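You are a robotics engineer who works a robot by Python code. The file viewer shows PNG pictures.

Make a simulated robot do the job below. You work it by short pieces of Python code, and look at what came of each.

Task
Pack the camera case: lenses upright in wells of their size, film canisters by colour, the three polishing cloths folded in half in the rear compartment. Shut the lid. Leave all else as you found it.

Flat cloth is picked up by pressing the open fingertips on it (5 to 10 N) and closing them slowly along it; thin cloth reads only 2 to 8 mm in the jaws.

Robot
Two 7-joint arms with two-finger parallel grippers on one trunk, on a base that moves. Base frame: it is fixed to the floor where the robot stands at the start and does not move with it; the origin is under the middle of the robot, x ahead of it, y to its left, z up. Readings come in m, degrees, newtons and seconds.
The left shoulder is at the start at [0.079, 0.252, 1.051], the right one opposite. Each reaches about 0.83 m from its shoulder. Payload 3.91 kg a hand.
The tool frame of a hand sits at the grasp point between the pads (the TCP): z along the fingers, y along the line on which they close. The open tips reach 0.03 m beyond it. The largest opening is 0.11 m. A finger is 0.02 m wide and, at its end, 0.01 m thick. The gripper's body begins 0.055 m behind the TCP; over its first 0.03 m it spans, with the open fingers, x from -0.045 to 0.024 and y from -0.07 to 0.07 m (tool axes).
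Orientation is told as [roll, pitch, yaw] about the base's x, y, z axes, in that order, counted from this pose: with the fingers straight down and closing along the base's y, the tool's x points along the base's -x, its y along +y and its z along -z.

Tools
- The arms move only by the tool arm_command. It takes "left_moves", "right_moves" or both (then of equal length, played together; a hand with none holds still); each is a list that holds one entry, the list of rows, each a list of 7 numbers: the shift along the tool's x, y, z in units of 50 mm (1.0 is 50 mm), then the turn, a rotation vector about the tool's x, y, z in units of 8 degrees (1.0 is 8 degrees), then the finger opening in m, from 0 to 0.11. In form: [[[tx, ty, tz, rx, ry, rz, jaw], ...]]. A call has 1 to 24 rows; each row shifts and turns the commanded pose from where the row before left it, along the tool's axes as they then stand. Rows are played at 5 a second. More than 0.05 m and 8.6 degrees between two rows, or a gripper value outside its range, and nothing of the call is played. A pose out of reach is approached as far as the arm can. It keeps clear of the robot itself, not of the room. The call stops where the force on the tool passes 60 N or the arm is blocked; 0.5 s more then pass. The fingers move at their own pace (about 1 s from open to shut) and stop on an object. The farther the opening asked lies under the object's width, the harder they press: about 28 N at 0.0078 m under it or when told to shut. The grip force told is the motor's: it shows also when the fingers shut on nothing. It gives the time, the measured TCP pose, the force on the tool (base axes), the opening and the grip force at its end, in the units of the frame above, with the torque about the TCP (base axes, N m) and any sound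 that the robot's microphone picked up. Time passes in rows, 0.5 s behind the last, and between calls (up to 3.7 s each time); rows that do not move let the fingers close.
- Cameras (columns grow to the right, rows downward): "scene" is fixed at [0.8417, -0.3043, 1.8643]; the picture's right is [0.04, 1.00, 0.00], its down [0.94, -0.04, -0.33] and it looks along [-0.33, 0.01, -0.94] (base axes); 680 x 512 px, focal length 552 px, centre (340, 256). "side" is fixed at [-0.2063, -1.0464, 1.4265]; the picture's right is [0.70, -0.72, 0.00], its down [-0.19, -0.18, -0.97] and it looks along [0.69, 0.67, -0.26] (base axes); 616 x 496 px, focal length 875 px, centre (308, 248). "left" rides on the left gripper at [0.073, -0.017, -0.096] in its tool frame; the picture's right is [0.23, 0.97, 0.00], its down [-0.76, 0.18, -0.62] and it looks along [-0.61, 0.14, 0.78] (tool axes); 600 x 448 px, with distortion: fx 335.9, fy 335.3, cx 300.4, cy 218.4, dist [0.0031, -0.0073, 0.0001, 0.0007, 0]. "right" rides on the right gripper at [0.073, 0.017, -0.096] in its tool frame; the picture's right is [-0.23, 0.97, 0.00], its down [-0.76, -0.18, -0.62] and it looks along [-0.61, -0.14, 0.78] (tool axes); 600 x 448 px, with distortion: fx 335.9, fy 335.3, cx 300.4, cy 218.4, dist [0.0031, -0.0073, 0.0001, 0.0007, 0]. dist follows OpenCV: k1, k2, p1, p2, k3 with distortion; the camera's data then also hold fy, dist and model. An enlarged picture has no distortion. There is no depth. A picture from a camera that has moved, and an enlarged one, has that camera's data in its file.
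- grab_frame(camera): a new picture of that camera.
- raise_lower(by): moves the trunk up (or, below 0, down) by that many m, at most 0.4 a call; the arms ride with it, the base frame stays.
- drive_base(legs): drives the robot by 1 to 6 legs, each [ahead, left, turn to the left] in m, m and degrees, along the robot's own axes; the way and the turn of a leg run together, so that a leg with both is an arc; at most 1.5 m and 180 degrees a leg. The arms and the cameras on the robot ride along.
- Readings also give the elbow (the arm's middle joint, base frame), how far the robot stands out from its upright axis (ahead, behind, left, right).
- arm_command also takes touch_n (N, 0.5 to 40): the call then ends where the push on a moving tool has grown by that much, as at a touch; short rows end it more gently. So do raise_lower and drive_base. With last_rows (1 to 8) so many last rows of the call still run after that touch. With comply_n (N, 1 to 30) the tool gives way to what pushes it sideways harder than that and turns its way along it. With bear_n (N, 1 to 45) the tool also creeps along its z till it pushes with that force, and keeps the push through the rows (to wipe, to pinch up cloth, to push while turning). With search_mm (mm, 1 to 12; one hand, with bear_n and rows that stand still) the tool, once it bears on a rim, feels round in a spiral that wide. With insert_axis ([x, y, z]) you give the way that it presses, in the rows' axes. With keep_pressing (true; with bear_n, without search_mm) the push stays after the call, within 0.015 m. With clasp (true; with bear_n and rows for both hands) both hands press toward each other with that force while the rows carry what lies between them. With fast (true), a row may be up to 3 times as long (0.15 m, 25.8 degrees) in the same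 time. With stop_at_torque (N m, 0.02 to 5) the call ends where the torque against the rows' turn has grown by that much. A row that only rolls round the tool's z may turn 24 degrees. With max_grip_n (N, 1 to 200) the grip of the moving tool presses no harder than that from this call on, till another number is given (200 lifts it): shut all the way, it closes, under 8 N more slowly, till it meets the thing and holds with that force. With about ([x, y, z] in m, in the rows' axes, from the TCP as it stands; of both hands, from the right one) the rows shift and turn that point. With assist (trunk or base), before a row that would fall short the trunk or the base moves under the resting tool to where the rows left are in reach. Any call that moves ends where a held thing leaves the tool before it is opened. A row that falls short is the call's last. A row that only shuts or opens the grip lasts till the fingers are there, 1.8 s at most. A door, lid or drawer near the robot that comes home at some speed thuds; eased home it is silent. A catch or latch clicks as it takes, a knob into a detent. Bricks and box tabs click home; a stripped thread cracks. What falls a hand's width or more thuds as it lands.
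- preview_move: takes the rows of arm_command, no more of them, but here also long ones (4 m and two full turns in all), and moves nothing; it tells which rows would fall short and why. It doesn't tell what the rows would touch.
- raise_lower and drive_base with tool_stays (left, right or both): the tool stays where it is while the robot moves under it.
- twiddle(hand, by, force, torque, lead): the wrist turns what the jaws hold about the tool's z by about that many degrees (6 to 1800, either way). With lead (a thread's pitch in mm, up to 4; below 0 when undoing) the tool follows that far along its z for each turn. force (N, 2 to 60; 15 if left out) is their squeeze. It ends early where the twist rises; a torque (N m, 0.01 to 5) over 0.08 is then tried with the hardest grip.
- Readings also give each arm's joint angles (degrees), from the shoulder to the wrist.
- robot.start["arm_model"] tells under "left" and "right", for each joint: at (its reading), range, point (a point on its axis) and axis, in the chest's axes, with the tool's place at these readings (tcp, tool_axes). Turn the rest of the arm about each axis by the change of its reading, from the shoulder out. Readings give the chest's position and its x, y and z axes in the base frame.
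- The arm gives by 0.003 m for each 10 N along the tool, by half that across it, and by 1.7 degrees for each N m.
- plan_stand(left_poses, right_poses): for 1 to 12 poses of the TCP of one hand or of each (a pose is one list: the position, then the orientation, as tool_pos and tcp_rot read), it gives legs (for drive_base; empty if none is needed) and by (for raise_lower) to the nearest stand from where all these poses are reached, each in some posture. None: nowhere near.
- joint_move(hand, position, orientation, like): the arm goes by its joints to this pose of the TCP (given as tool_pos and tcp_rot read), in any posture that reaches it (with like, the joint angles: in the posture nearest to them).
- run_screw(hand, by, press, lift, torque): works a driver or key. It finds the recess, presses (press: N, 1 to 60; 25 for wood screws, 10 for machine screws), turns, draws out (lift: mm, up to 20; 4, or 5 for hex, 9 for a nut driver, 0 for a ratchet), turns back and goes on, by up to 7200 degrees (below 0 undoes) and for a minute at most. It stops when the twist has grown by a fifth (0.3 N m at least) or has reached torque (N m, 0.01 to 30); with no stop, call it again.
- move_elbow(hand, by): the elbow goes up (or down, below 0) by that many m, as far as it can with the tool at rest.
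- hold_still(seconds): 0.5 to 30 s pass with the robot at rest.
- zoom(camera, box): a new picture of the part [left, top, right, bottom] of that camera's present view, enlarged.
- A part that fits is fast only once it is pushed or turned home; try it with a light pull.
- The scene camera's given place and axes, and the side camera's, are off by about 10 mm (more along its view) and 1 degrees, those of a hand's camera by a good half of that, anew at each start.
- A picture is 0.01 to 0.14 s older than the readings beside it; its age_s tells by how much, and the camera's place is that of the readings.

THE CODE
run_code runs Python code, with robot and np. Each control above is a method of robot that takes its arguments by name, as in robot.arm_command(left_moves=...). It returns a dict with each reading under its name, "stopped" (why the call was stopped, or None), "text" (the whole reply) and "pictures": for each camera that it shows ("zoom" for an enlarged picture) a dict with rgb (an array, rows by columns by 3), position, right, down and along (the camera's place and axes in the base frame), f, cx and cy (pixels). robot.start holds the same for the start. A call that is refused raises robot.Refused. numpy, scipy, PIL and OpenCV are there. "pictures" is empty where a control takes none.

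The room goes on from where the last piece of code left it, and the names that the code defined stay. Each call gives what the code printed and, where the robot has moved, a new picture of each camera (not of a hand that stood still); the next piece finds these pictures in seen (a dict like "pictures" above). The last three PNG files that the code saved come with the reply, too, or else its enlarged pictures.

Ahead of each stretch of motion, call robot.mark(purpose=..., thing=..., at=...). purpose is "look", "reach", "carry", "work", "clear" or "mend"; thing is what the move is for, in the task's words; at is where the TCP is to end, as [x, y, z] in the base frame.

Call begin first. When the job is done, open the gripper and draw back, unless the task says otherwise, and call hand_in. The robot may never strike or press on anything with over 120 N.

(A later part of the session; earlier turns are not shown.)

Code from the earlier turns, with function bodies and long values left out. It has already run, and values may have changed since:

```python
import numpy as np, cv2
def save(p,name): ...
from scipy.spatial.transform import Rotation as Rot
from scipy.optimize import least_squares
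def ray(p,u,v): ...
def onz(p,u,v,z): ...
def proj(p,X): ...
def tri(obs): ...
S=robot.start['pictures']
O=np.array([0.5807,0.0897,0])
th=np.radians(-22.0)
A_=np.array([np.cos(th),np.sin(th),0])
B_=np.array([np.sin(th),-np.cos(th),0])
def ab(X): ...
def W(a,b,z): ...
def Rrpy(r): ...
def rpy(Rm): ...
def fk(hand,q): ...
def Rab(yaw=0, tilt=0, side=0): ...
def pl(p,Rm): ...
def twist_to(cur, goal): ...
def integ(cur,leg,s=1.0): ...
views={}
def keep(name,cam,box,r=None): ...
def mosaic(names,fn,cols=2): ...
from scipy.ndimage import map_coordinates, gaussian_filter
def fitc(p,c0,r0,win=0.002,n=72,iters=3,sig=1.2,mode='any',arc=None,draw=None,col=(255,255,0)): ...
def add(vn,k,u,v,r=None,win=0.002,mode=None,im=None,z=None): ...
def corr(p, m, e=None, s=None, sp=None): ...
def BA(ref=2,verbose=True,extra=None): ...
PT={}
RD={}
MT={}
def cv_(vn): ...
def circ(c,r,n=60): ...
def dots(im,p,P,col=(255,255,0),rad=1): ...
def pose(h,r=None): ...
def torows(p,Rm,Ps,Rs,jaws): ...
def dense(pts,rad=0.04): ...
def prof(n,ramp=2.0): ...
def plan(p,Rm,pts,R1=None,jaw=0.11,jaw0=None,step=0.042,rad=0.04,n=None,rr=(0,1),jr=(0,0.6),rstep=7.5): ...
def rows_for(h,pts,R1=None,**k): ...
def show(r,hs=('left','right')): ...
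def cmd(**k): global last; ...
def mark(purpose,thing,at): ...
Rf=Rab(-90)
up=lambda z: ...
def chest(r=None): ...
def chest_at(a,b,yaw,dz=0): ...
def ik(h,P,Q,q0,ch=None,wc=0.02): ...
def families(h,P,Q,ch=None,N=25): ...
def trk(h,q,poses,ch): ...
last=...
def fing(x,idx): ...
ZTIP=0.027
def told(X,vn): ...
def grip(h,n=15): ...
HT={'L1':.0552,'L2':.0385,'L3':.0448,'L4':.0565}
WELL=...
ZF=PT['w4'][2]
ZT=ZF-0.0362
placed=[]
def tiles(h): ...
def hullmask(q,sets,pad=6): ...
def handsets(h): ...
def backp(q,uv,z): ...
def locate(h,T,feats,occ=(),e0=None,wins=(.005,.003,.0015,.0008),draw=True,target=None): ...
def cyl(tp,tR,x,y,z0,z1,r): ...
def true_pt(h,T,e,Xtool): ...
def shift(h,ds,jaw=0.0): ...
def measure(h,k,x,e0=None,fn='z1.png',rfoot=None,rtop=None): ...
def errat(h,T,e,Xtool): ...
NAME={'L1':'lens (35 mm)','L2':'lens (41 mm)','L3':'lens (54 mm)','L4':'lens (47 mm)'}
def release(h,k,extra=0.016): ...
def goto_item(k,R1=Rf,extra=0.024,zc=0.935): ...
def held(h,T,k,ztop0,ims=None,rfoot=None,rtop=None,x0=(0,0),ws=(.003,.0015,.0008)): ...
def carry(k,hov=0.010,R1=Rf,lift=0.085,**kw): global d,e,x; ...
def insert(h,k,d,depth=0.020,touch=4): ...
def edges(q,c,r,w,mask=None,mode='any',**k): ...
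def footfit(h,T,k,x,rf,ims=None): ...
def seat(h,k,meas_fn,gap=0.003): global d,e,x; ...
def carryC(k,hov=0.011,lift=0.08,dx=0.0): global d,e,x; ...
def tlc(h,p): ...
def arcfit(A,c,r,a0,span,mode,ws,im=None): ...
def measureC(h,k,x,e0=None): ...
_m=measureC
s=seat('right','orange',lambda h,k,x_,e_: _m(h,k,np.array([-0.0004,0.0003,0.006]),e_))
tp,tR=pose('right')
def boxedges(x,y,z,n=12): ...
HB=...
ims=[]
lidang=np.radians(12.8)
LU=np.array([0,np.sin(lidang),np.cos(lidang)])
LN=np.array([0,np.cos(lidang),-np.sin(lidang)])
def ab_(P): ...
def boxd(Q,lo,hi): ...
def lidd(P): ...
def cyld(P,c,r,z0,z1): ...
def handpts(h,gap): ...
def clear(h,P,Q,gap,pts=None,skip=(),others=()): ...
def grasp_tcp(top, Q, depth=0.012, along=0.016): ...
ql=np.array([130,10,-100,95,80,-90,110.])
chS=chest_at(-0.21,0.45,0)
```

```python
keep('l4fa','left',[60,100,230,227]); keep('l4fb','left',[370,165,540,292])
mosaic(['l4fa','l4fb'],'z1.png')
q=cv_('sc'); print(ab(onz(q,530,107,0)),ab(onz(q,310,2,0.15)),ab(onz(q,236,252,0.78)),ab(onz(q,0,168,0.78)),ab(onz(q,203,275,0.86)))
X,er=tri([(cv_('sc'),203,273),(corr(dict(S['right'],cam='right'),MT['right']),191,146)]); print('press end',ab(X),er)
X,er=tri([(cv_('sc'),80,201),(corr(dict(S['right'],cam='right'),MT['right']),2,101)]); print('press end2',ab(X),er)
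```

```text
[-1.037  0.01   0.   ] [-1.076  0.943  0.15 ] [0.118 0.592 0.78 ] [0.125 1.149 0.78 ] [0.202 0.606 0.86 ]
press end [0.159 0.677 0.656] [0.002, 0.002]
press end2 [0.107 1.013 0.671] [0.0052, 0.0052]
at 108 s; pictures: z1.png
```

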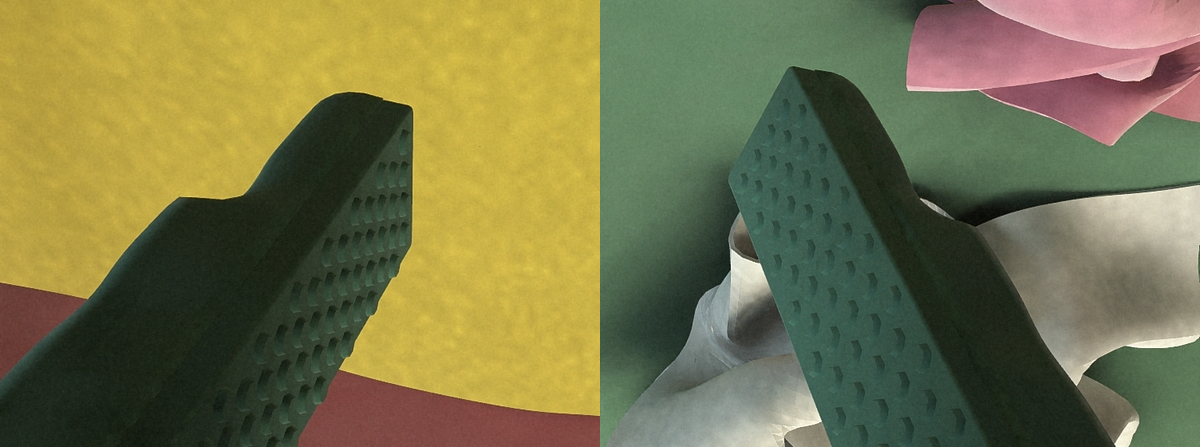

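```python
def fing2(x,idx):
    out=[fing(x,idx)]
    for nm,sy,cs in (('l4fa',-1,[(412,105),(411,245)]),('l4fb',1,[(193,67),(128,179)])):
        p=views[nm]; q=corr(p,x[idx['left']])
        for xx,uv in zip((.0095,-.0095),cs):
            X=p['tp']+p['tR']@np.array([xx,sy*.055,ZTIP]); out.append((proj(q,X)-uv)/q['f']*np.linalg.norm(X-q['position'])/0.0004)
    return np.concatenate(out)
PT_old={k:v.copy() for k,v in PT.items()}
BA(ref=3,extra=fing2,verbose=False)
for c in MT: print(c,MT[c][:3]*1000,np.degrees(MT[c][3:]))
print('fing',fing2(np.r_[MT['right'],MT['left']],{'right':slice(0,6),'left':slice(6,12)}))
for k in('green','yellow','Wg','Wy','w4'): print(k,ab(PT[k]),(PT[k]-PT_old[k])*1000,RD[k])
p0=pose('right')[0]; RP=W(0.11,0.0,0.98)
rr_=rows_for('right',[p0+up(0.08),RP],Rf,jaw=0.06,jaw0=last['right_finger_gap'],jr=(0.3,1),rad=0.04)
print(robot.preview_move(right_moves=[rr_])['text'])
cur=last['robot x, y, heading']; M=W(-0.23,-0.23,0); Sg=W(-0.21,0.45,0)
g1=[M[0],M[1],-67.0]; g2=[Sg[0],Sg[1],-22.0]
legs=[twist_to(cur,g1),twist_to(g1,g2)]; print(legs)
for c0,lg in((cur,legs[0]),(g1,legs[1])):
    for s_ in np.linspace(0,1,6): q=integ(c0,lg,s_); print(ab([q[0],q[1],0])[:2],q[2]+22)
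```

```text
scene [5.623 5.417 6.531] [-0.428 -0.284 -1.003]
side [-3.003  8.387  7.482] [-0.409  0.015 -0.242]
left [ 0.018  0.597 -7.575] [ 0.103 -0.211 -0.539]
right [2.409 3.693 5.849] [-1.354  0.079  0.918]
fing [-0.155  0.406  0.339 -0.083 -0.217 -0.319 -0.062 -0.216  0.008  0.35  -0.085 -0.352 -0.411  0.051  0.605  0.157]
green [0.308 0.458 0.849] [-0.552 -1.978 -0.333] 0.01603312592353928
yellow [0.299 0.523 0.849] [-0.702 -2.099 -0.333] 0.01603312592353928
Wg [0.495 0.075 0.835] [ 0.896 -1.439 -0.447] 0.023444350713781585
Wy [0.552 0.075 0.835] [ 1.058 -1.574 -0.447] 0.023449892134761303
w4 [0.599 0.139 0.835] [ 1.011 -1.826 -0.448] 0.02499695418023783
every row is in reach
[[-0.23949087140639122, -0.7468499950764541, 44.900000000000006], [0.28599656453450295, -0.636826443664619, 45.0]]
[ 0.532 -0.294] -89.9
[ 0.379 -0.329] -80.92
[ 0.223 -0.341] -71.94
[ 0.067 -0.328] -62.959999999999994
[-0.085 -0.291] -53.980000000000004
[-0.23 -0.23] -45.0
[-0.23 -0.23] -45.0
[-0.269 -0.096] -36.0
[-0.287  0.042] -27.0
[-0.283  0.182] -18.0
[-0.257  0.319] -9.0
[-0.21  0.45] 0.0
at 108 s; pictures: scene, side
```

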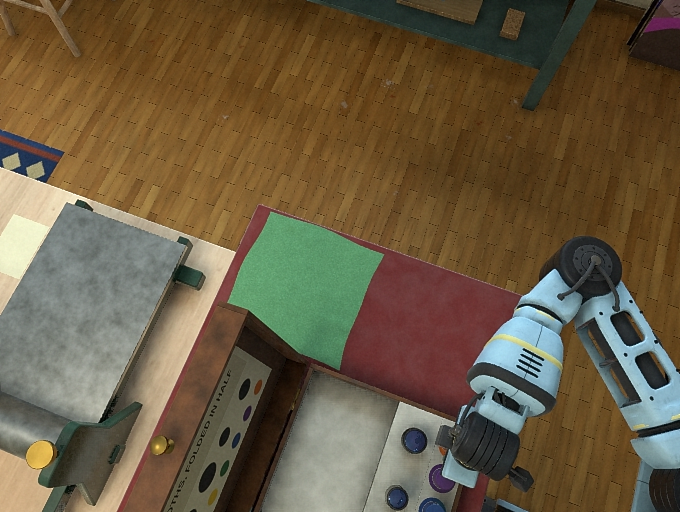

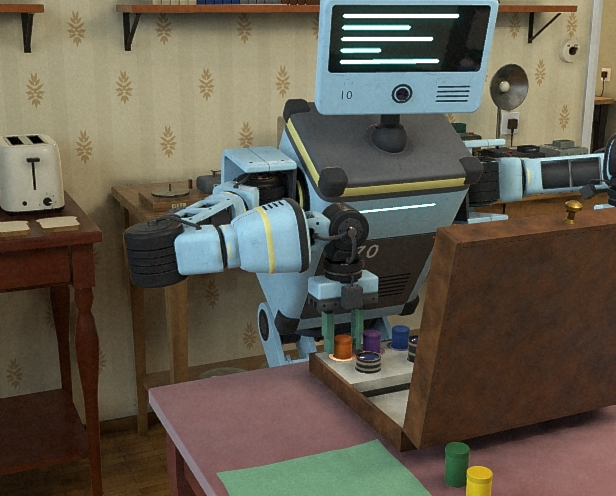

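```python
mark('clear',NAME['orange'],RP)
cmd(right_moves=rows_for('right',[p0+up(0.08),RP],Rab(0),jaw=0.06,jaw0=last['right_finger_gap'],jr=(0.3,1),rad=0.04,rr=(0.2,1)))
mark('reach','yellow and green film canisters',W(0.2,0.1,0.96))
last=robot.drive_base(legs=legs); show(last); q=last['robot x, y, heading']; print(q,ab([q[0],q[1],0]))
```

```text
t 111.6 stopped None chest z 1.0649
right [ 0.109 -0.001  0.981] [-0.3, 0.0, -21.8] F [-0.2, 0.0, -0.4] gap 0.0603 grip 0.1 q [121.4, 99.5, -62.6, 136.5, 109.5, -107.3, -50.0] elb [-0.056 -0.242  1.069]
  >> right joints allow a turn about the tool's z of: [220.0, -120.0]
t 128.2 stopped stopped in leg 2: the robot was blocked (the scanner: something stands in the base's way); the commanded pose is now the measured one chest z 1.0649
left [0.202 0.101 0.96 ] [0.1, -0.1, -25.3] F [-0.3, -0.1, -0.6] gap 0.11 grip 0.1 q [131.7, 73.1, -82.0, 122.3, 101.1, -102.5, 50.4] elb [ 0.002 -0.122  1.078]
right [0.038 0.863 0.981] [-0.3, 0.1, 64.8] F [-0.1, -0.1, -0.2] gap 0.0603 grip 0.1 q [121.4, 99.5, -62.5, 136.5, 109.5, -107.4, -49.8] elb [-0.211  1.015  1.069]
  >> stops so far: 1
  >> stopped in leg 2: the robot was blocked (the scanner: something stands in the base's way); the commanded pose is now the measured one
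[0.2079, -0.2225, -25.1] [-0.229  0.429  0.   ]
at 128 s; pictures: scene, right, left, side
```

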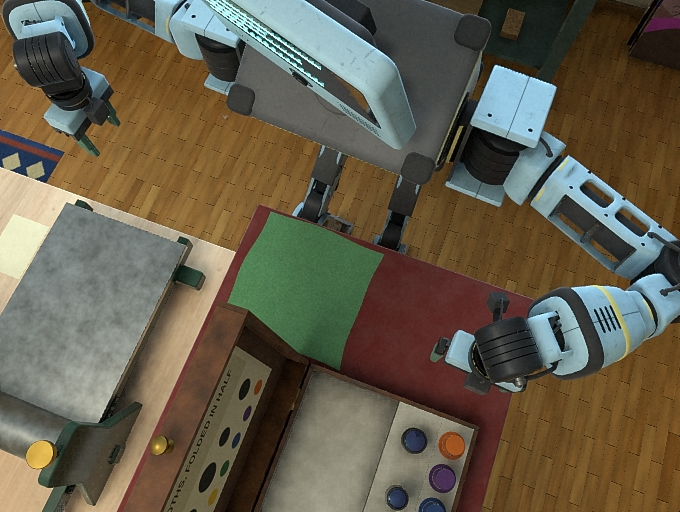

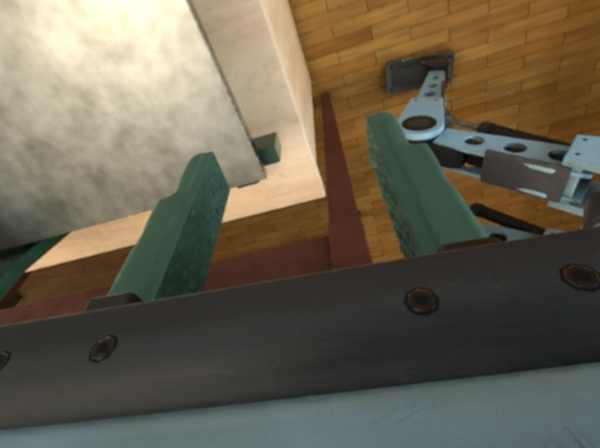

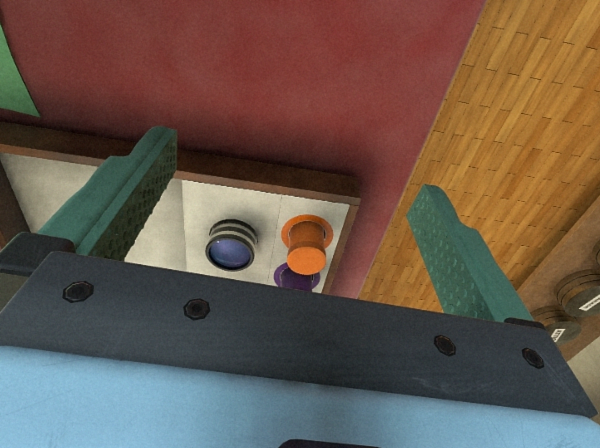

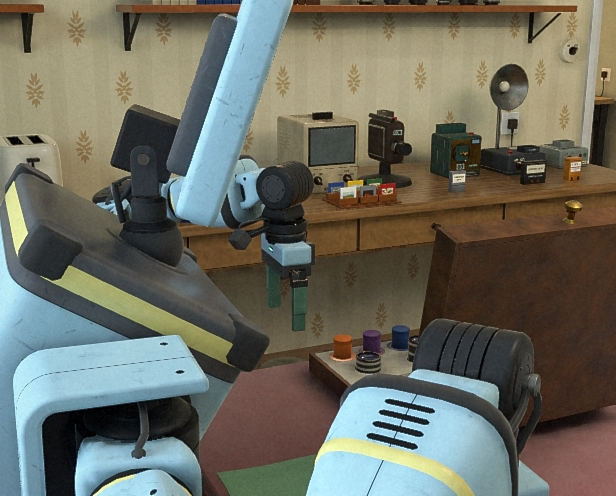

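```python
TILT=40
def gtcp(top,Q): return top-up(0.005)-Q[:,2]*0.019
def hd(psi): return np.array([np.cos(th+np.radians(psi)),np.sin(th+np.radians(psi)),0])
for k,psis in(('yellow',(0,10,20)),('green',(25,30,35,40))):
    for psi in psis:
        Q=Rab(psi,TILT); P=gtcp(PT[k],Q); q,er,m,pts=ik('left',P,Q,ql)
        print(k,psi,ab(P),clear('left',P,Q,.044,pts,others=['green'] if k=='yellow' else []),q.round(),round(er,3),ab(pts[3]))
for psi in(-20,-30,-40):
    Q=Rab(psi,TILT)
    for w in('Wg','Wy'):
        P=gtcp(PT[w]+up(.033),Q); q,er,m,pts=ik('left',P,Q,np.array([114,41,-70,56,81,-63,-8.])); print(w,psi,clear('left',P,Q,.04),q.round(),round(er,3))
Qy=Rab(10,TILT); Gy=gtcp(PT['yellow'],Qy); Py=Gy-hd(10)*0.06+up(0.035)
rl=rows_for('left',[W(0.19,0.36,0.95),Py],Qy,jaw=0.046,rad=0.1); print(len(rl))
def checkpath(h,rows,gap,q0=None,**kw):
    p,Rm=pose(h); q=np.array(last[h+'_joint angles']) if q0 is None else q0; worst={}
    for r_ in rows:
        p=p+Rm@np.array(r_[:3])*.05; Rm=Rm@Rot.from_rotvec(np.radians(np.array(r_[3:6])*8)).as_matrix()
        q,er,m,pts=ik(h,p,Rm,q); c=clear(h,p,Rm,gap,pts,**kw); c['ik']=-round(er*1000); c['lim']=round(m)
        for k,v in c.items(): worst[k]=min(worst.get(k,9e9),v)
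    print('worst',worst,'end q',q.round())
checkpath('left',rl,0.06,others=['green','yellow'])
print(robot.preview_move(left_moves=[rl])['text'])
Qp=Rab(-35,TILT); pL,RL=pose('left')
sq=[(Py,Qy),(Gy,Qy),(Py,Qy),(W(.2,.25,.95),Rab(-10,TILT)),(gtcp(PT['Wy']+up(.07),Qp),Qp),(gtcp(PT['Wy']+up(.033),Qp),Qp),(W(.2,.25,.95),Rab(-10,TILT)),(gtcp(PT['green'],Rab(35,TILT))-hd(35)*.07,Rab(35,TILT)),(gtcp(PT['green'],Rab(35,TILT)),Rab(35,TILT))]
print(robot.preview_move(left_moves=[torows(pL,RL,[a for a,b in sq],[b for a,b in sq],[.046]*len(sq))])['text'])
```

```text
yellow 0 [0.286 0.523 0.859] {'lid': 39, 'tab': 31, 'case': 122, 'items': 16, 'arm': 36} [ 127.    1. -102.  100.   53.  -87.  107.] 0.0 [0.193 0.223 1.071]
yellow 10 [0.287 0.525 0.859] {'lid': 47, 'tab': 31, 'case': 125, 'items': 14, 'arm': 36} [ 128.   -4. -104.   95.   58.  -91.  115.] 0.0 [0.188 0.248 1.08 ]
yellow 20 [0.287 0.527 0.859] {'lid': 56, 'tab': 31, 'case': 125, 'items': 14, 'arm': 35} [ 130.   -8. -105.   89.   63.  -94.  121.] 0.0 [0.182 0.271 1.085]
green 25 [0.297 0.463 0.859] {'lid': 8, 'tab': 31, 'case': 60, 'items': 263, 'arm': 22} [ 132.    1. -108.   97.   65.  -94.  126.] 0.0 [0.19  0.222 1.101]
green 30 [0.297 0.464 0.859] {'lid': 10, 'tab': 31, 'case': 61, 'items': 263, 'arm': 19} [ 133.   -1. -109.   94.   68.  -95.  129.] 0.0 [0.188 0.233 1.104]
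green 35 [0.298 0.465 0.859] {'lid': 12, 'tab': 31, 'case': 61, 'items': 264, 'arm': 15} [ 134.   -3. -110.   91.   71.  -96.  132.] 0.0 [0.186 0.244 1.106]
green 40 [0.299 0.466 0.859] {'lid': 13, 'tab': 31, 'case': 62, 'items': 266, 'arm': 12} [ 134.   -5. -111.   88.   74.  -97.  135.] 0.0 [0.183 0.254 1.107]
Wg -20 {'lid': 253, 'tab': 50, 'case': 10, 'items': 9} [104.  56. -67.  80.  75. -56.   5.] 0.0
Wy -20 {'lid': 254, 'tab': 50, 'case': 10, 'items': 13} [107.  45. -65.  60.  78. -56.  -6.] 0.0
Wg -30 {'lid': 253, 'tab': 50, 'case': 10, 'items': 12} [103.  55. -64.  75.  85. -57. -13.] 0.0
Wy -30 {'lid': 254, 'tab': 50, 'case': 10, 'items': 17} [107.  43. -62.  53.  86. -59. -24.] 0.0
Wg -40 {'lid': 254, 'tab': 50, 'case': 10, 'items': 8} [102.  53. -60.  68.  92. -62. -30.] 0.0
Wy -40 {'lid': 255, 'tab': 50, 'case': 10, 'items': 14} [109.  39. -61.  42.  94. -65. -42.] 0.0
13
worst {'lid': 46, 'tab': 66, 'case': 91, 'items': 46, 'arm': 73, 'ik': 0, 'lim': 11} end q [ 136.   -7. -103.  102.   66.  -94.  123.]
every row is in reach
left hand would fall short: row 4, 7, 8 (row 4: joint 4 at its end (1 is at the shoulder); short by 0.066 m and 4.0 degrees; another posture of the arm reaches the last pose; with assist the robot looks for a place from which the rows are in reach)
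at 128 s; pictures: scene, side
```

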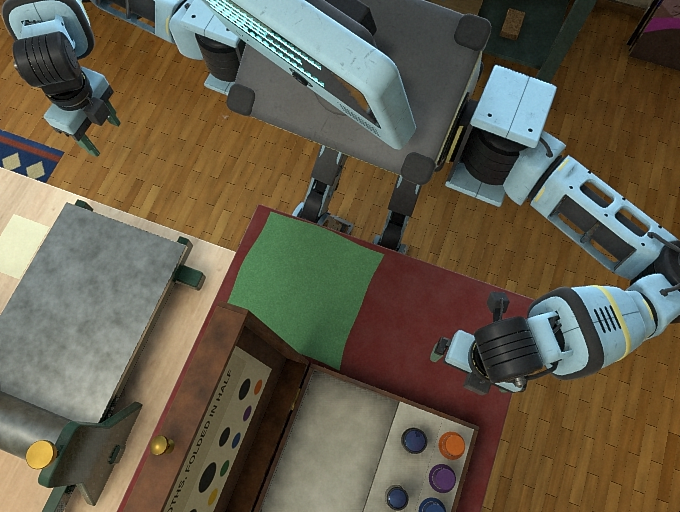

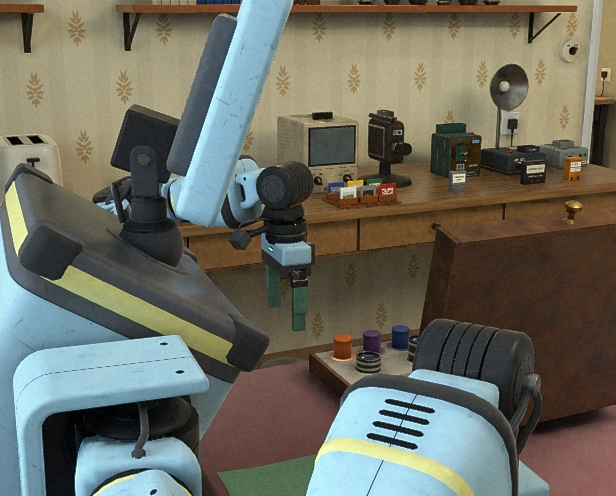

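```python
mark('reach',NAME['yellow'],Py)
cmd(left_moves=rl)
T=tiles('left'); ims=[]
for p in T:
    q=corr(p,MT['left']); im=p['rgb'].copy()
    for k in('green','yellow'): dots(im,q,circ(PT[k],.016),(255,0,255)); dots(im,q,circ(PT[k]-up(.051),.015),(255,0,255))
    dots(im,q,[W(0.277,0.361+t*LU[1]+n_*LN[1],0.837+t*LU[2]+n_*LN[2]) for t in np.linspace(0,.32,100) for n_ in(0,.047)],(0,255,255))
    ims.append(im)
mosaic(ims,'z1.png',3)
```

```text
t 131.3 stopped None chest z 1.0643
left [0.228 0.535 0.895] [-0.2, -40.0, -12.0] F [0.0, 0.2, -0.1] gap 0.0464 grip 0.0 q [130.9, -5.8, -98.6, 102.4, 61.6, -99.8, 120.5] elb [0.184 0.262 1.095]
  >> left joints allow a turn about the tool's z of: [100.0, -60.0]
  >> stops so far: 1
at 131 s; pictures: scene, left, side, z1.png
```

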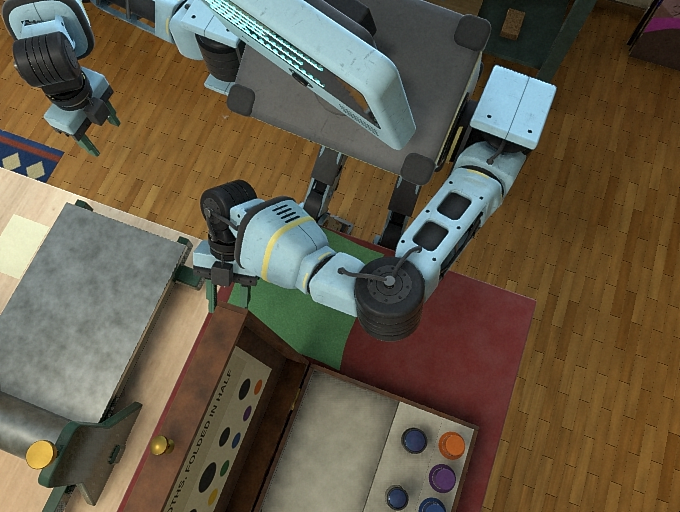

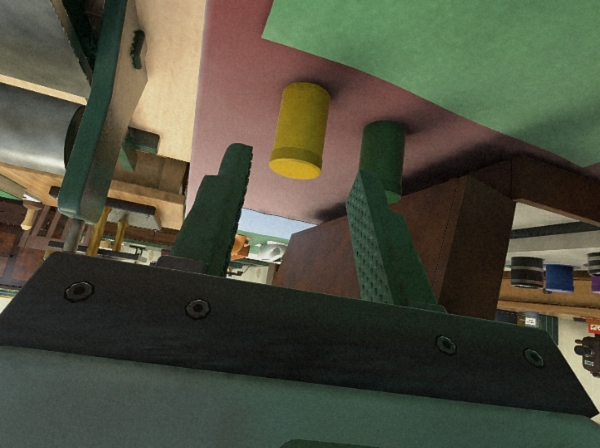

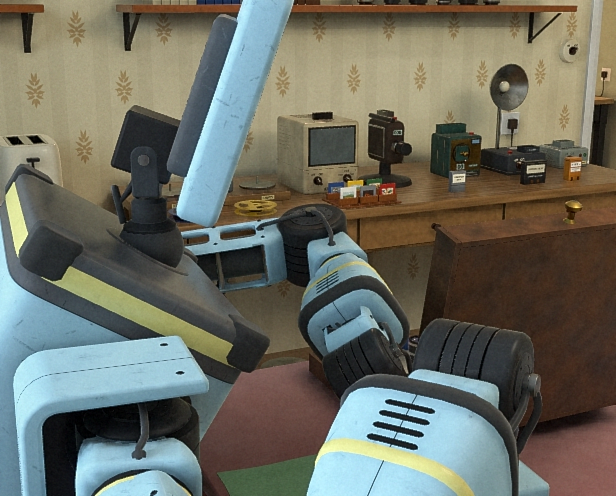

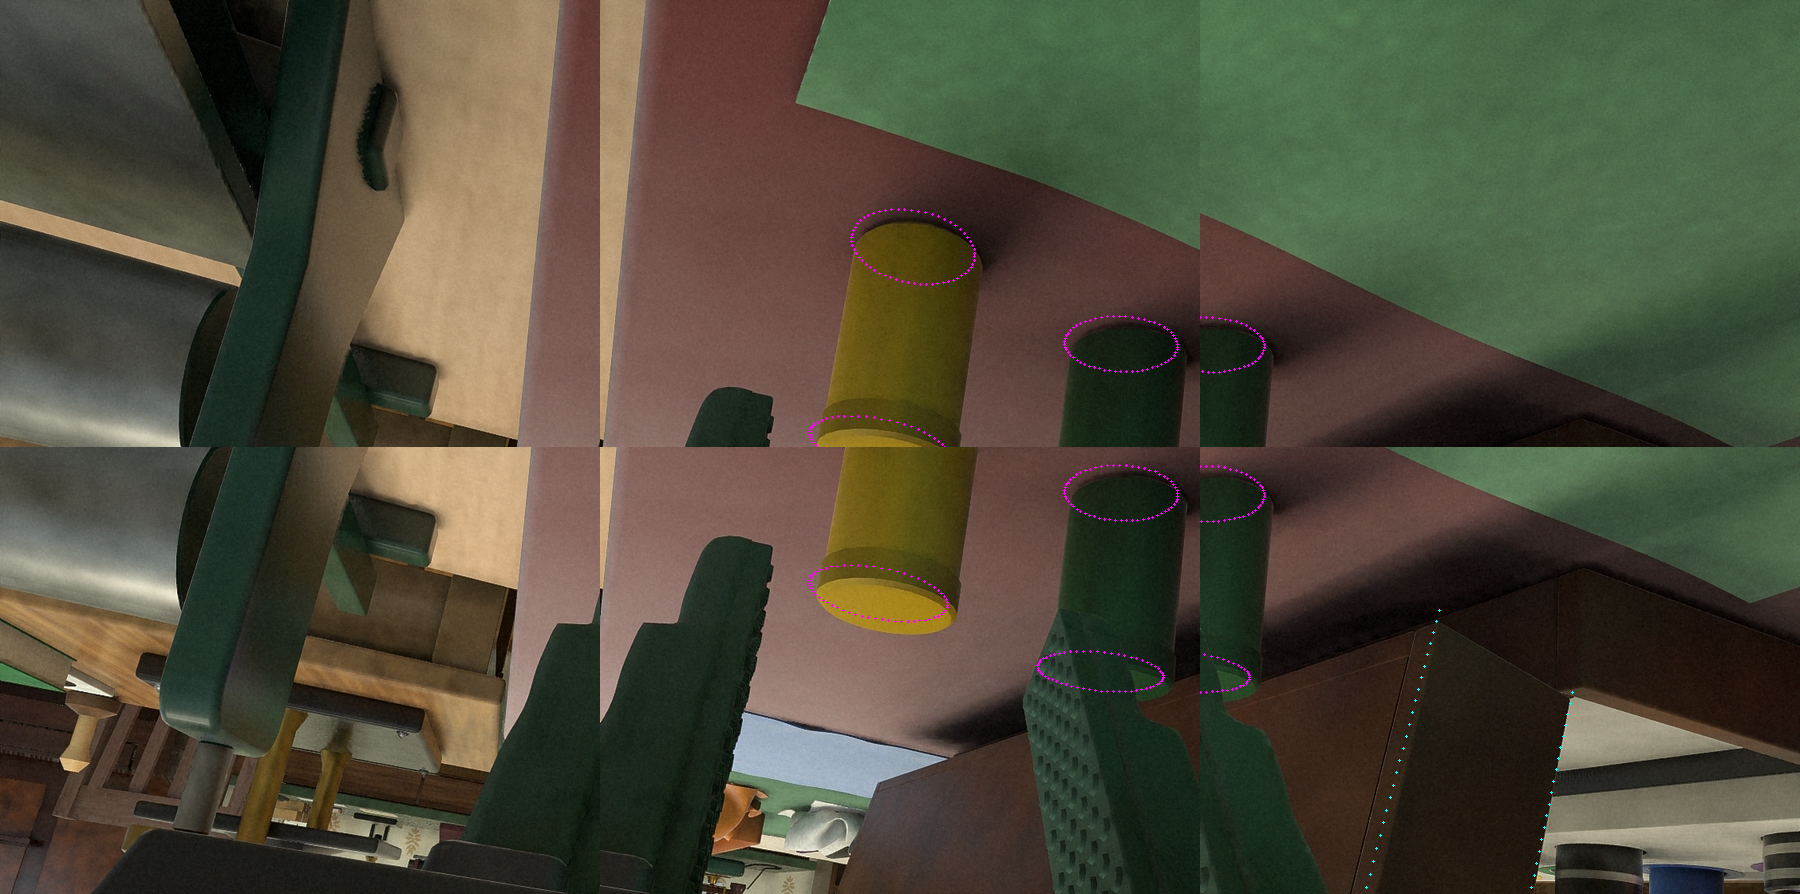

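```python
def zoomat(h,P,pad=12):
    full=dict(last['pictures'][h]) if h in last.get('pictures',{}) else None
    p0=dict(robot.zoom(camera=h,box=[0,0,600,448])['pictures']['zoom']); q=corr(p0,MT[h]); uv=proj(q,np.array(P))
    lo=np.maximum(uv.min(0)-pad,0); hi=np.minimum(uv.max(0)+pad,[600,448])
    p=dict(robot.zoom(camera=h,box=[int(lo[0]),int(lo[1]),int(hi[0]),int(hi[1])])['pictures']['zoom']); p['cam']=h
    p['sm']=gaussian_filter(p['rgb'].astype(np.float32),(1.3,1.3,0)); return p
RB,RC,RT_,HC=0.015,0.0159,0.0149,0.051
def contour(q,x,dims):
    # x: top centre (3) + tilt (2, world x,y of the axis); returns points, outward normals, labels
    rb,rc,rt,hc=dims
    ax=np.array([x[3],x[4],1.]); ax/=np.linalg.norm(ax); top=x[:3]
    v=q['position']-top; v=v-ax*(v@ax); D=np.linalg.norm(v); u1=v/D; u2=np.cross(ax,u1); P=[];Tn=[];Lb=[]
    for s in(1,-1):
        for r_,hs,lb in((rb,np.linspace(.014,hc-.003,24),'body'),(rc,np.linspace(.003,.007,4),'cap')):
            al=np.arccos(r_/D); n=np.cos(al)*u1+s*np.sin(al)*u2
            for h_ in hs: P.append(top-ax*h_+n*r_); Tn.append(ax); Lb.append(lb)
    for t in np.radians(np.linspace(-65,65,30)):
        n=np.cos(t)*u1+np.sin(t)*u2; tn=-np.sin(t)*u1+np.cos(t)*u2
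        P.append(top-ax*hc+n*rb); Tn.append(tn); Lb.append('foot')
        P.append(top-n*rt); Tn.append(tn); Lb.append('far')
        P.append(top+n*rt); Tn.append(tn); Lb.append('near')
    P=np.array(P); uv=proj(q,P); t2=proj(q,P+np.array(Tn)*1e-4)-uv; t2/=np.linalg.norm(t2,axis=1)[:,None]
    return uv,np.stack([-t2[:,1],t2[:,0]],-1),np.array(Lb)
def canfit(q,x0,mask=None,wins=(14,8,4,3),use=('body','cap','foot','far','near'),prior=(.005,.005,.005,1e-4,1e-4),dims=None,free=False,im=None,xp=None):
    x=np.array(x0,float); dims=np.array(dims if dims is not None else (RB,RC,RT_,HC)); d0=dims.copy(); H_,W_=q['rgb'].shape[:2]; xp=np.array(x0 if xp is None else xp,float)
    for w in wins:
        uv,n,Lb=contour(q,x,dims); s=np.linspace(-w,w,int(8*w)+1)
        ok=np.isin(Lb,use)&(uv[:,0]>w)&(uv[:,0]<W_-w)&(uv[:,1]>w)&(uv[:,1]<H_-w)
        if mask is not None: ok&=~mask[np.clip(uv[:,1],0,H_-1).astype(int),np.clip(uv[:,0],0,W_-1).astype(int)].astype(bool)
        U=uv[:,None,:]+n[:,None,:]*s[None,:,None]
        v=np.stack([map_coordinates(q['sm'][...,k],[U[...,1]-.5,U[...,0]-.5],order=3,mode='nearest',prefilter=False) for k in range(3)],-1)
        m=np.linalg.norm(np.gradient(v,axis=1),axis=-1); j=m.argmax(1); i=np.arange(len(uv)); ok&=(j>0)&(j<len(s)-1)&(m[i,j]>0.25)
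        E=U[i,j]
        def f(y):
            dd=y[5:] if free else dims
            u_,n_,_=contour(q,y[:5],dd); r_=((u_-E)*n).sum(1)[ok]/0.7
            return np.r_[r_,(y[:5]-xp)/np.array(prior),((dd-d0)/np.array([1e-6,.0005,.001,.001]))]
        y=least_squares(f,np.r_[x,dims] if free else x,loss='cauchy',f_scale=max(1,w/3),x_scale=.001).x; x=y[:5]
        if free: dims=y[5:]
    r_=f(y)[:ok.sum()]*.7
    print('fit',ab(x[:3])*1000,np.degrees(x[3:]),'dims',dims*1000,{l:(int((Lb[ok]==l).sum()),round(float(np.median(np.abs(r_[Lb[ok]==l]))),2)) for l in set(Lb[ok])})
    if im is not None:
        for u in contour(q,x,dims)[0]: cv2.circle(im,(int(u[0]),int(u[1])),1,(255,0,255),-1)
        for u in E[ok]: cv2.circle(im,(int(u[0]),int(u[1])),0,(0,255,255),-1)
    return x,dims
p=zoomat('left',np.vstack([circ(PT['yellow'],.02),circ(PT['yellow']-up(.051),.02)])); q=corr(p,MT['left']); im=q['rgb'].copy()
print(ab(PT['yellow'])*1000)
x0=np.r_[PT['yellow']+up(.002)-B_*.002,0,0]
xy,_=canfit(q,x0,im=None); xy2,dm=canfit(q,xy,im=im,free=True,wins=(5,3,3),xp=x0)
mosaic([cv2.resize(im,None,fx=2,fy=2)],'z1.png',1)
```

```text
[298.559 522.756 849.141]
fit [296.303 521.087 853.182] [0.001 0.001] dims [15.  15.9 14.9 51. ] {np.str_('foot'): (30, 0.56), np.str_('body'): (27, 0.75), np.str_('near'): (27, 0.65), np.str_('cap'): (8, 0.66), np.str_('far'): (30, 0.24)}
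fit [291.566 522.689 855.01 ] [0.    0.002] dims [15.    15.916 14.409 49.323] {np.str_('foot'): (30, 0.28), np.str_('body'): (48, 0.53), np.str_('near'): (28, 1.0), np.str_('cap'): (4, 0.12), np.str_('far'): (30, 0.02)}
at 131 s; pictures: z1.png
```

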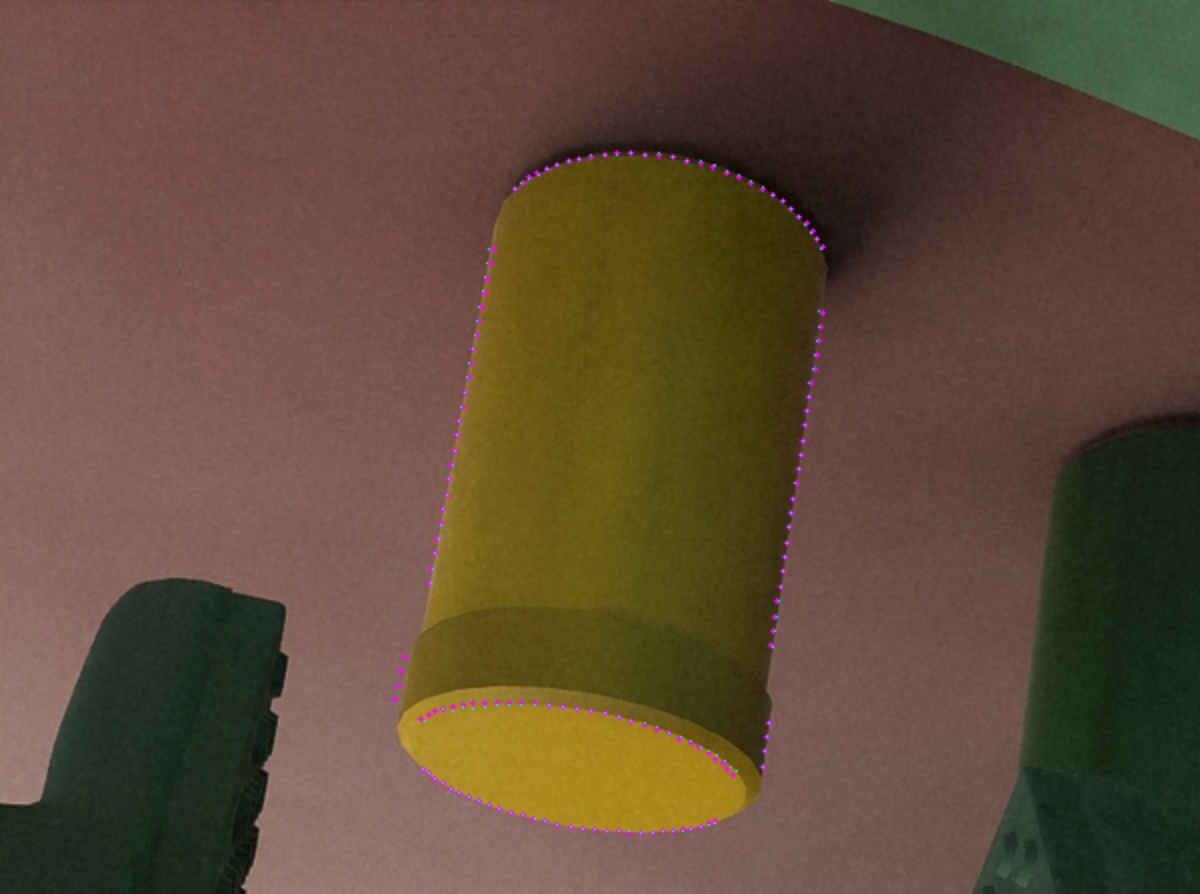

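```python
DIM=np.array([0.0151,0.016,0.0145,0.0497])
xy,_=canfit(q,xy2,dims=DIM,wins=(6,4,3),prior=(.02,.02,.02,.01,.01),use=('body','cap','foot','far','near'))
Gy=gtcp(xy[:3],Qy); print(ab(Gy))
mark('reach',NAME['yellow'],Gy)
cmd(left_moves=rows_for('left',[Gy-Qy[:,2]*0.025-hd(10)*0.008,Gy],Qy,jaw=0.046,step=0.02,rad=0.02))
def cyl_in_hand(h,xw,dims=DIM,use=('body','foot','far','near','cap'),wins=(14,8,4,3),prior=(.01,.01,.01,.02,.02),e=None):
    p=zoomat(h,np.vstack([circ(xw[:3],.021),circ(xw[:3]-up(.051),.021)])); q=corr(p,MT[h],e); im=q['rgb'].copy()
    tp,tR=pose(h); g=last[h+'_finger_gap']/2
    fs=[[tp+tR@np.array([x_,s*y_,z_]) for x_ in(-.0105,.0105) for y_,z_ in((g-.001,.028),(g+.011,.028),(g+.02,0),(g+.02,-.06),(g-.001,-.06))] for s in(-1,1)]
    m=hullmask(corr(p,MT[h]),fs,pad=4)
    x,_=canfit(q,xw,mask=m,dims=dims,wins=wins,use=use,prior=prior,im=im)
    print('top in tool',tR.T@(x[:3]-tp)*1000)
    return x,im
xy3,im=cyl_in_hand('left',xy); mosaic([cv2.resize(im,None,fx=1.5,fy=1.5)],'z1.png',1)
```

```text
fit [292.779 521.979 854.536] [0.173 0.724] dims [15.1 16.  14.5 49.7] {np.str_('foot'): (30, 0.48), np.str_('body'): (48, 0.01), np.str_('near'): (30, 0.12), np.str_('cap'): (8, 1.5), np.str_('far'): (30, 0.12)}
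[0.281 0.524 0.864]
t 132.7 stopped None chest z 1.0653
left [0.281 0.524 0.864] [-0.2, -39.9, -12.0] F [0.1, -0.1, 0.2] gap 0.0464 grip 0.1 q [128.0, -3.0, -102.6, 96.1, 57.1, -92.6, 114.7] elb [0.189 0.245 1.078]
  >> left joints allow a turn about the tool's z of: [140.0, -80.0]
  >> stops so far: 1
fit [292.244 521.689 853.237] [-2.522  1.188] dims [15.1 16.  14.5 49.7] {np.str_('foot'): (30, 0.24), np.str_('body'): (48, 0.54), np.str_('near'): (23, 0.47), np.str_('cap'): (8, 1.98), np.str_('far'): (30, 0.48)}
top in tool [-2.303  0.344 15.693]
at 133 s; pictures: scene, left, side, z1.png
```

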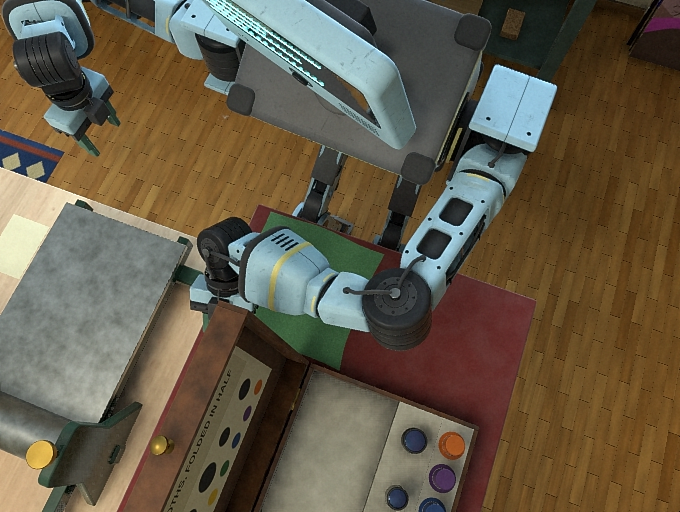

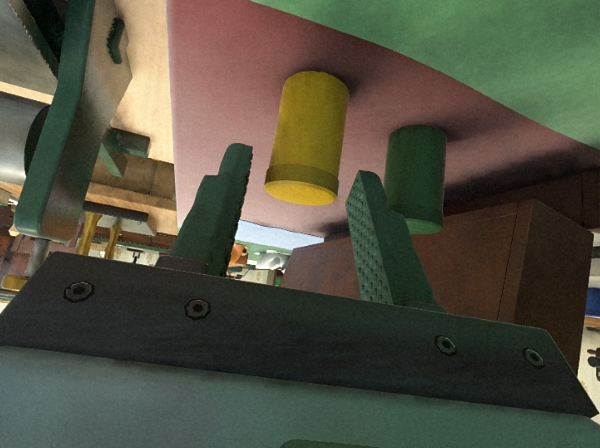

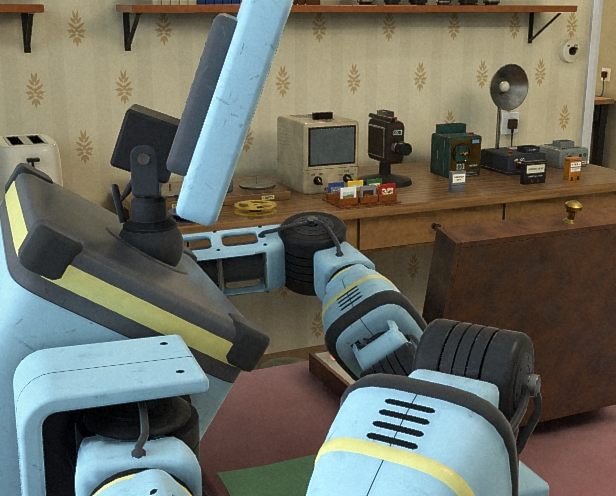

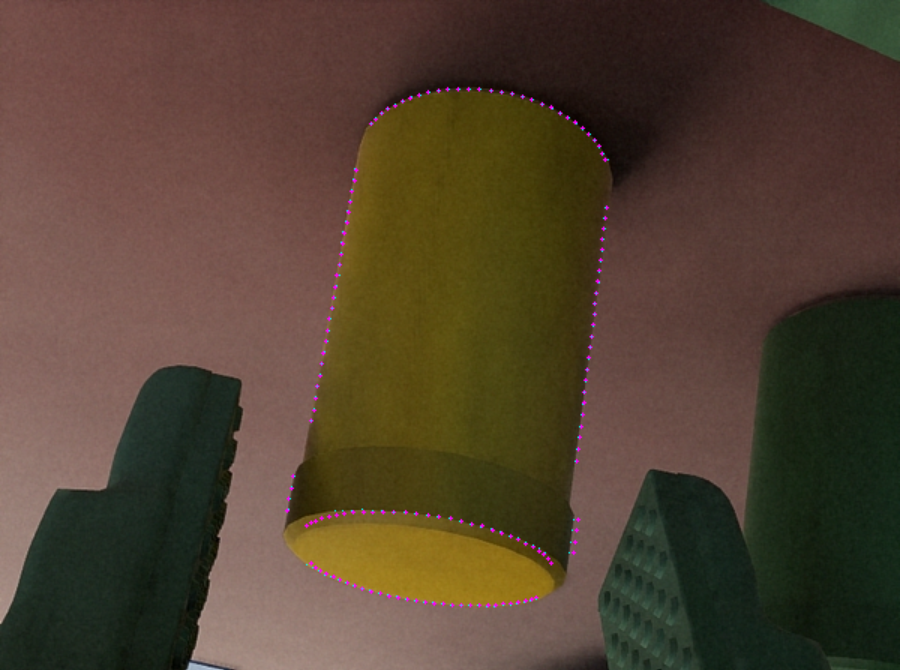

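```python
def contour(q,x,dims):
    rb,rc,rt,hc,h1,h2=dims
    ax=np.array([x[3],x[4],1.]); ax/=np.linalg.norm(ax); top=x[:3]
    v=q['position']-top; v=v-ax*(v@ax); D=np.linalg.norm(v); u1=v/D; u2=np.cross(ax,u1); P=[];Tn=[];Lb=[]
    for s in(1,-1):
        for r_,hs,lb in((rb,np.linspace(.014,hc-.003,24),'body'),(rc,np.linspace(.003,.007,5),'cap')):
            al=np.arccos(r_/D); n=np.cos(al)*u1+s*np.sin(al)*u2
            for h_ in hs: P.append(top-ax*h_+n*r_); Tn.append(ax); Lb.append(lb)
    for t in np.radians(np.linspace(-65,65,30)):
        n=np.cos(t)*u1+np.sin(t)*u2; tn=-np.sin(t)*u1+np.cos(t)*u2
        P.append(top-ax*hc+n*rb); Tn.append(tn); Lb.append('foot')
        if abs(t)<0.7: P.append(top-n*rt); Tn.append(tn); Lb.append('far')
        P.append(top+n*rt); Tn.append(tn); Lb.append('near')
        P.append(top-ax*h1+n*rc); Tn.append(tn); Lb.append('cham')
        P.append(top-ax*h2+n*rc); Tn.append(tn); Lb.append('skirt')
    P=np.array(P); uv=proj(q,P); t2=proj(q,P+np.array(Tn)*1e-4)-uv; t2/=np.linalg.norm(t2,axis=1)[:,None]
    return uv,np.stack([-t2[:,1],t2[:,0]],-1),np.array(Lb)
def cedges(q,x,dims,w,use,mask=None):
    H_,W_=q['rgb'].shape[:2]; uv,n,Lb=contour(q,x,dims); s=np.linspace(-w,w,int(8*w)+1)
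    ok=np.isin(Lb,use)&(uv[:,0]>w)&(uv[:,0]<W_-w)&(uv[:,1]>w)&(uv[:,1]<H_-w)
    if mask is not None: ok&=~mask[np.clip(uv[:,1],0,H_-1).astype(int),np.clip(uv[:,0],0,W_-1).astype(int)].astype(bool)
    U=uv[:,None,:]+n[:,None,:]*s[None,:,None]
    v=np.stack([map_coordinates(q['sm'][...,k],[U[...,1]-.5,U[...,0]-.5],order=3,mode='nearest',prefilter=False) for k in range(3)],-1)
    m=np.linalg.norm(np.gradient(v,axis=1),axis=-1); j=m.argmax(1); i=np.arange(len(uv)); ok&=(j>0)&(j<len(s)-1)&(m[i,j]>0.2)
    return U[i,j],n,ok,Lb
qA=q; qB=corr(zoomat('left',np.vstack([circ(xy3[:3],.021),circ(xy3[:3]-up(.051),.021)])),MT['left'])
y=np.r_[xy[:3],0,0.0126,0.0151,0.0158,0.0145,0.0497,0.001,0.009,0,0,0]
ALL=('body','cap','foot','far','near','cham','skirt')
for it,(w,use) in enumerate(((8,('body','foot','far')),(4,ALL),(3,ALL),(2.5,ALL))):
    xa=lambda y:y[:5]; xb=lambda y:np.r_[y[:3]+y[11:14],y[3:5]]
    EA=cedges(qA,xa(y),y[5:11],w,use); EB=cedges(qB,xb(y),y[5:11],w,use)
    def f(y):
        o=[((contour(q_,x_,y[5:11])[0]-E[0])*E[1]).sum(1)[E[2]]/0.7 for q_,x_,E in((qA,xa(y),EA),(qB,xb(y),EB))]
        return np.r_[o[0],o[1],y[3:5]/.01,(y[5:11]-[.0151,.0158,.0145,.0497,.001,.009])/.001,y[11:14]/.0002]
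    y=least_squares(f,y,loss='cauchy',f_scale=max(1,w/3),x_scale=.001).x
print(ab(y[:3])*1000,np.degrees(y[3:5]),y[5:11]*1000,y[11:]*1000,np.median(np.abs(f(y)))*.7)
ims=[]
for q_,x_ in((qA,xa(y)),(qB,xb(y))):
    im=q_['rgb'].copy()
    for u in contour(q_,x_,y[5:11])[0]: cv2.circle(im,(int(u[0]),int(u[1])),0,(255,0,255),-1)
    ims.append(cv2.resize(im[:,120:480],None,fx=2,fy=2))
mosaic(ims,'z1.png'); yy=y.copy()
```

```text
[295.467 521.264 853.513] [0.347 0.628] [15.32  15.991 14.801 50.333  1.031  8.962] [ 0.003  0.32  -0.518] 0.2411329408871668
at 133 s; pictures: z1.png
```

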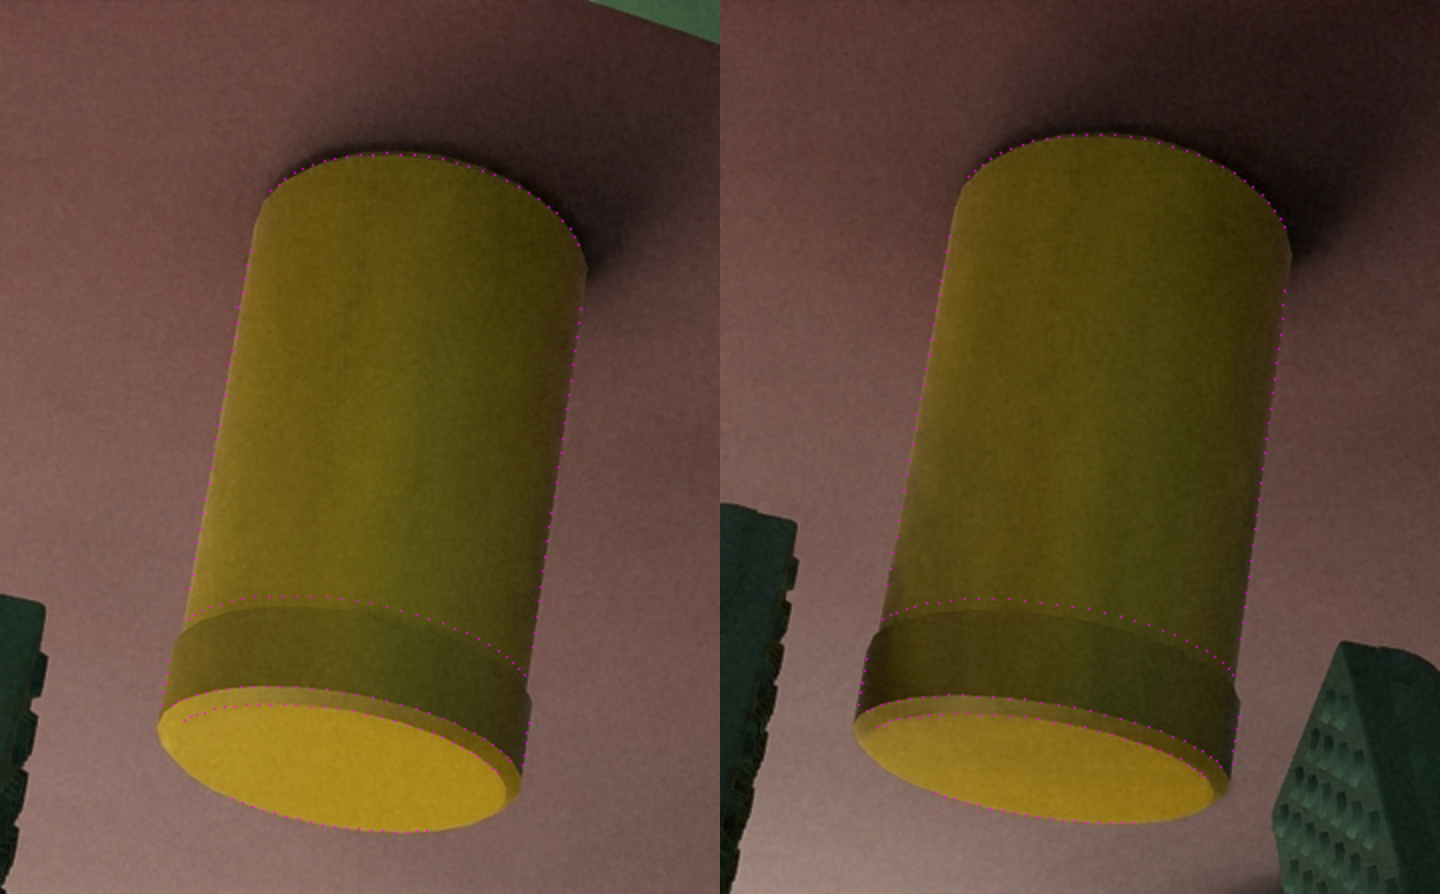

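```python
DIM=np.array([0.01525,0.01592,0.01473,0.0501,0.001,0.008])
def canfit(q,x0,mask=None,wins=((10,('body','foot','far')),(5,('body','foot','far')),(3,ALL),(2.5,ALL)),prior=(.01,.01,.01,.03,.03),im=None):
    x=np.array(x0,float); xp=x.copy()
    for w,use in wins:
        E=cedges(q,x,DIM,w,use,mask)
        f=lambda y:np.r_[((contour(q,y,DIM)[0]-E[0])*E[1]).sum(1)[E[2]]/0.7,(y-xp)/np.array(prior)]
        x=least_squares(f,x,loss='cauchy',f_scale=max(1,w/3),x_scale=.001).x
    r_=f(x)[:E[2].sum()]*.7; Lb=E[3][E[2]]
    print('fit',ab(x[:3])*1000,np.degrees(x[3:]),{str(l):(int((Lb==l).sum()),round(float(np.median(np.abs(r_[Lb==l]))),2)) for l in set(Lb)})
    if im is not None:
        for u in contour(q,x,DIM)[0]: cv2.circle(im,(int(u[0]),int(u[1])),1,(255,0,255),-1)
    return x
def inhand(h,xt,axt):
    # xt: top in tool frame, axt: axis in tool frame -> refined
    tp,tR=pose(h); top=tp+tR@xt; ax=tR@axt; xw=np.r_[top,ax[:2]/ax[2]]
    p=zoomat(h,np.vstack([circ(top,.021),circ(top-ax*.051,.021)])); q=corr(p,MT[h]); im=q['rgb'].copy(); g=last[h+'_finger_gap']/2
    fs=[[tp+tR@np.array([x_,s*y_,z_]) for x_ in(-.0105,.0105) for y_,z_ in((g-.001,.028),(g+.011,.028),(g+.02,0),(g+.02,-.06),(g-.001,-.06))] for s in(-1,1)]
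    x=canfit(q,xw,mask=hullmask(q,fs,pad=4),im=im); ax=np.array([x[3],x[4],1]); ax/=np.linalg.norm(ax)
    xt=tR.T@(x[:3]-tp); axt=tR.T@ax; print('top in tool',xt*1000,'foot in tool',(xt-axt*DIM[3])*1000)
    return xt,axt,im
tp,tR=pose('left'); xt=tR.T@(xb(yy)[:3]-tp); axt=tR.T@np.array([yy[3],yy[4],1]); xt[1]=0
mark('reach',NAME['yellow'],tp); grip('left')
xt,axt,im=inhand('left',xt,axt); save(im,'z1.png')
Qp=Rab(-35,TILT)
def hover_for(k,xt,axt,Q,hov): return PT[WELL[k]]+up(hov)-Q@(xt-axt*DIM[3])
H=hover_for('yellow',xt,axt,Qp,0.022); p0=pose('left')[0]
wp=[p0-hd(10)*0.055+up(0.03),W(0.215,0.36,0.93),W(0.33,0.23,0.955),H+up(0.045)-hd(-35)*0.02,H]
rl=rows_for('left',wp,Qp,jaw=0.0,rad=[0.03,0.07,0.08,0.03],rr=(0.15,0.85)); print(len(rl))
checkpath('left',rl,0.032,others=['green']); print(robot.preview_move(left_moves=[rl])['text'])
```

```text
t 134.0 stopped None chest z 1.0653
left [0.281 0.524 0.864] [-0.2, -39.9, -11.7] F [-0.1, 0.3, 0.1] gap 0.0313 grip 13.5 q [127.9, -3.1, -102.6, 95.9, 57.1, -92.8, 114.9] elb [0.189 0.246 1.078]
  >> left_mean force: [0.02, 0.27, 0.1]
  >> right_mean force: [-0.06, -0.26, -0.43]
  >> left joints allow a turn about the tool's z of: [140.0, -80.0]
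  >> stops so far: 1
fit [294.772 521.017 853.13 ] [0.325 0.549] {'skirt': (19, 0.2), 'foot': (30, 0.42), 'body': (39, 0.33), 'near': (21, 0.13), 'far': (18, 0.04), 'cham': (18, 0.22)}
top in tool [-4.278  0.455 17.093] foot in tool [27.996  0.062 55.411]
19
worst {'lid': 16, 'tab': 43, 'case': 50, 'items': 25, 'arm': 46, 'ik': 0, 'lim': 8} end q [110.  42. -57.  49.  87. -67. -31.]
every row is in reach
at 134 s; pictures: scene, left, side, z1.png
```

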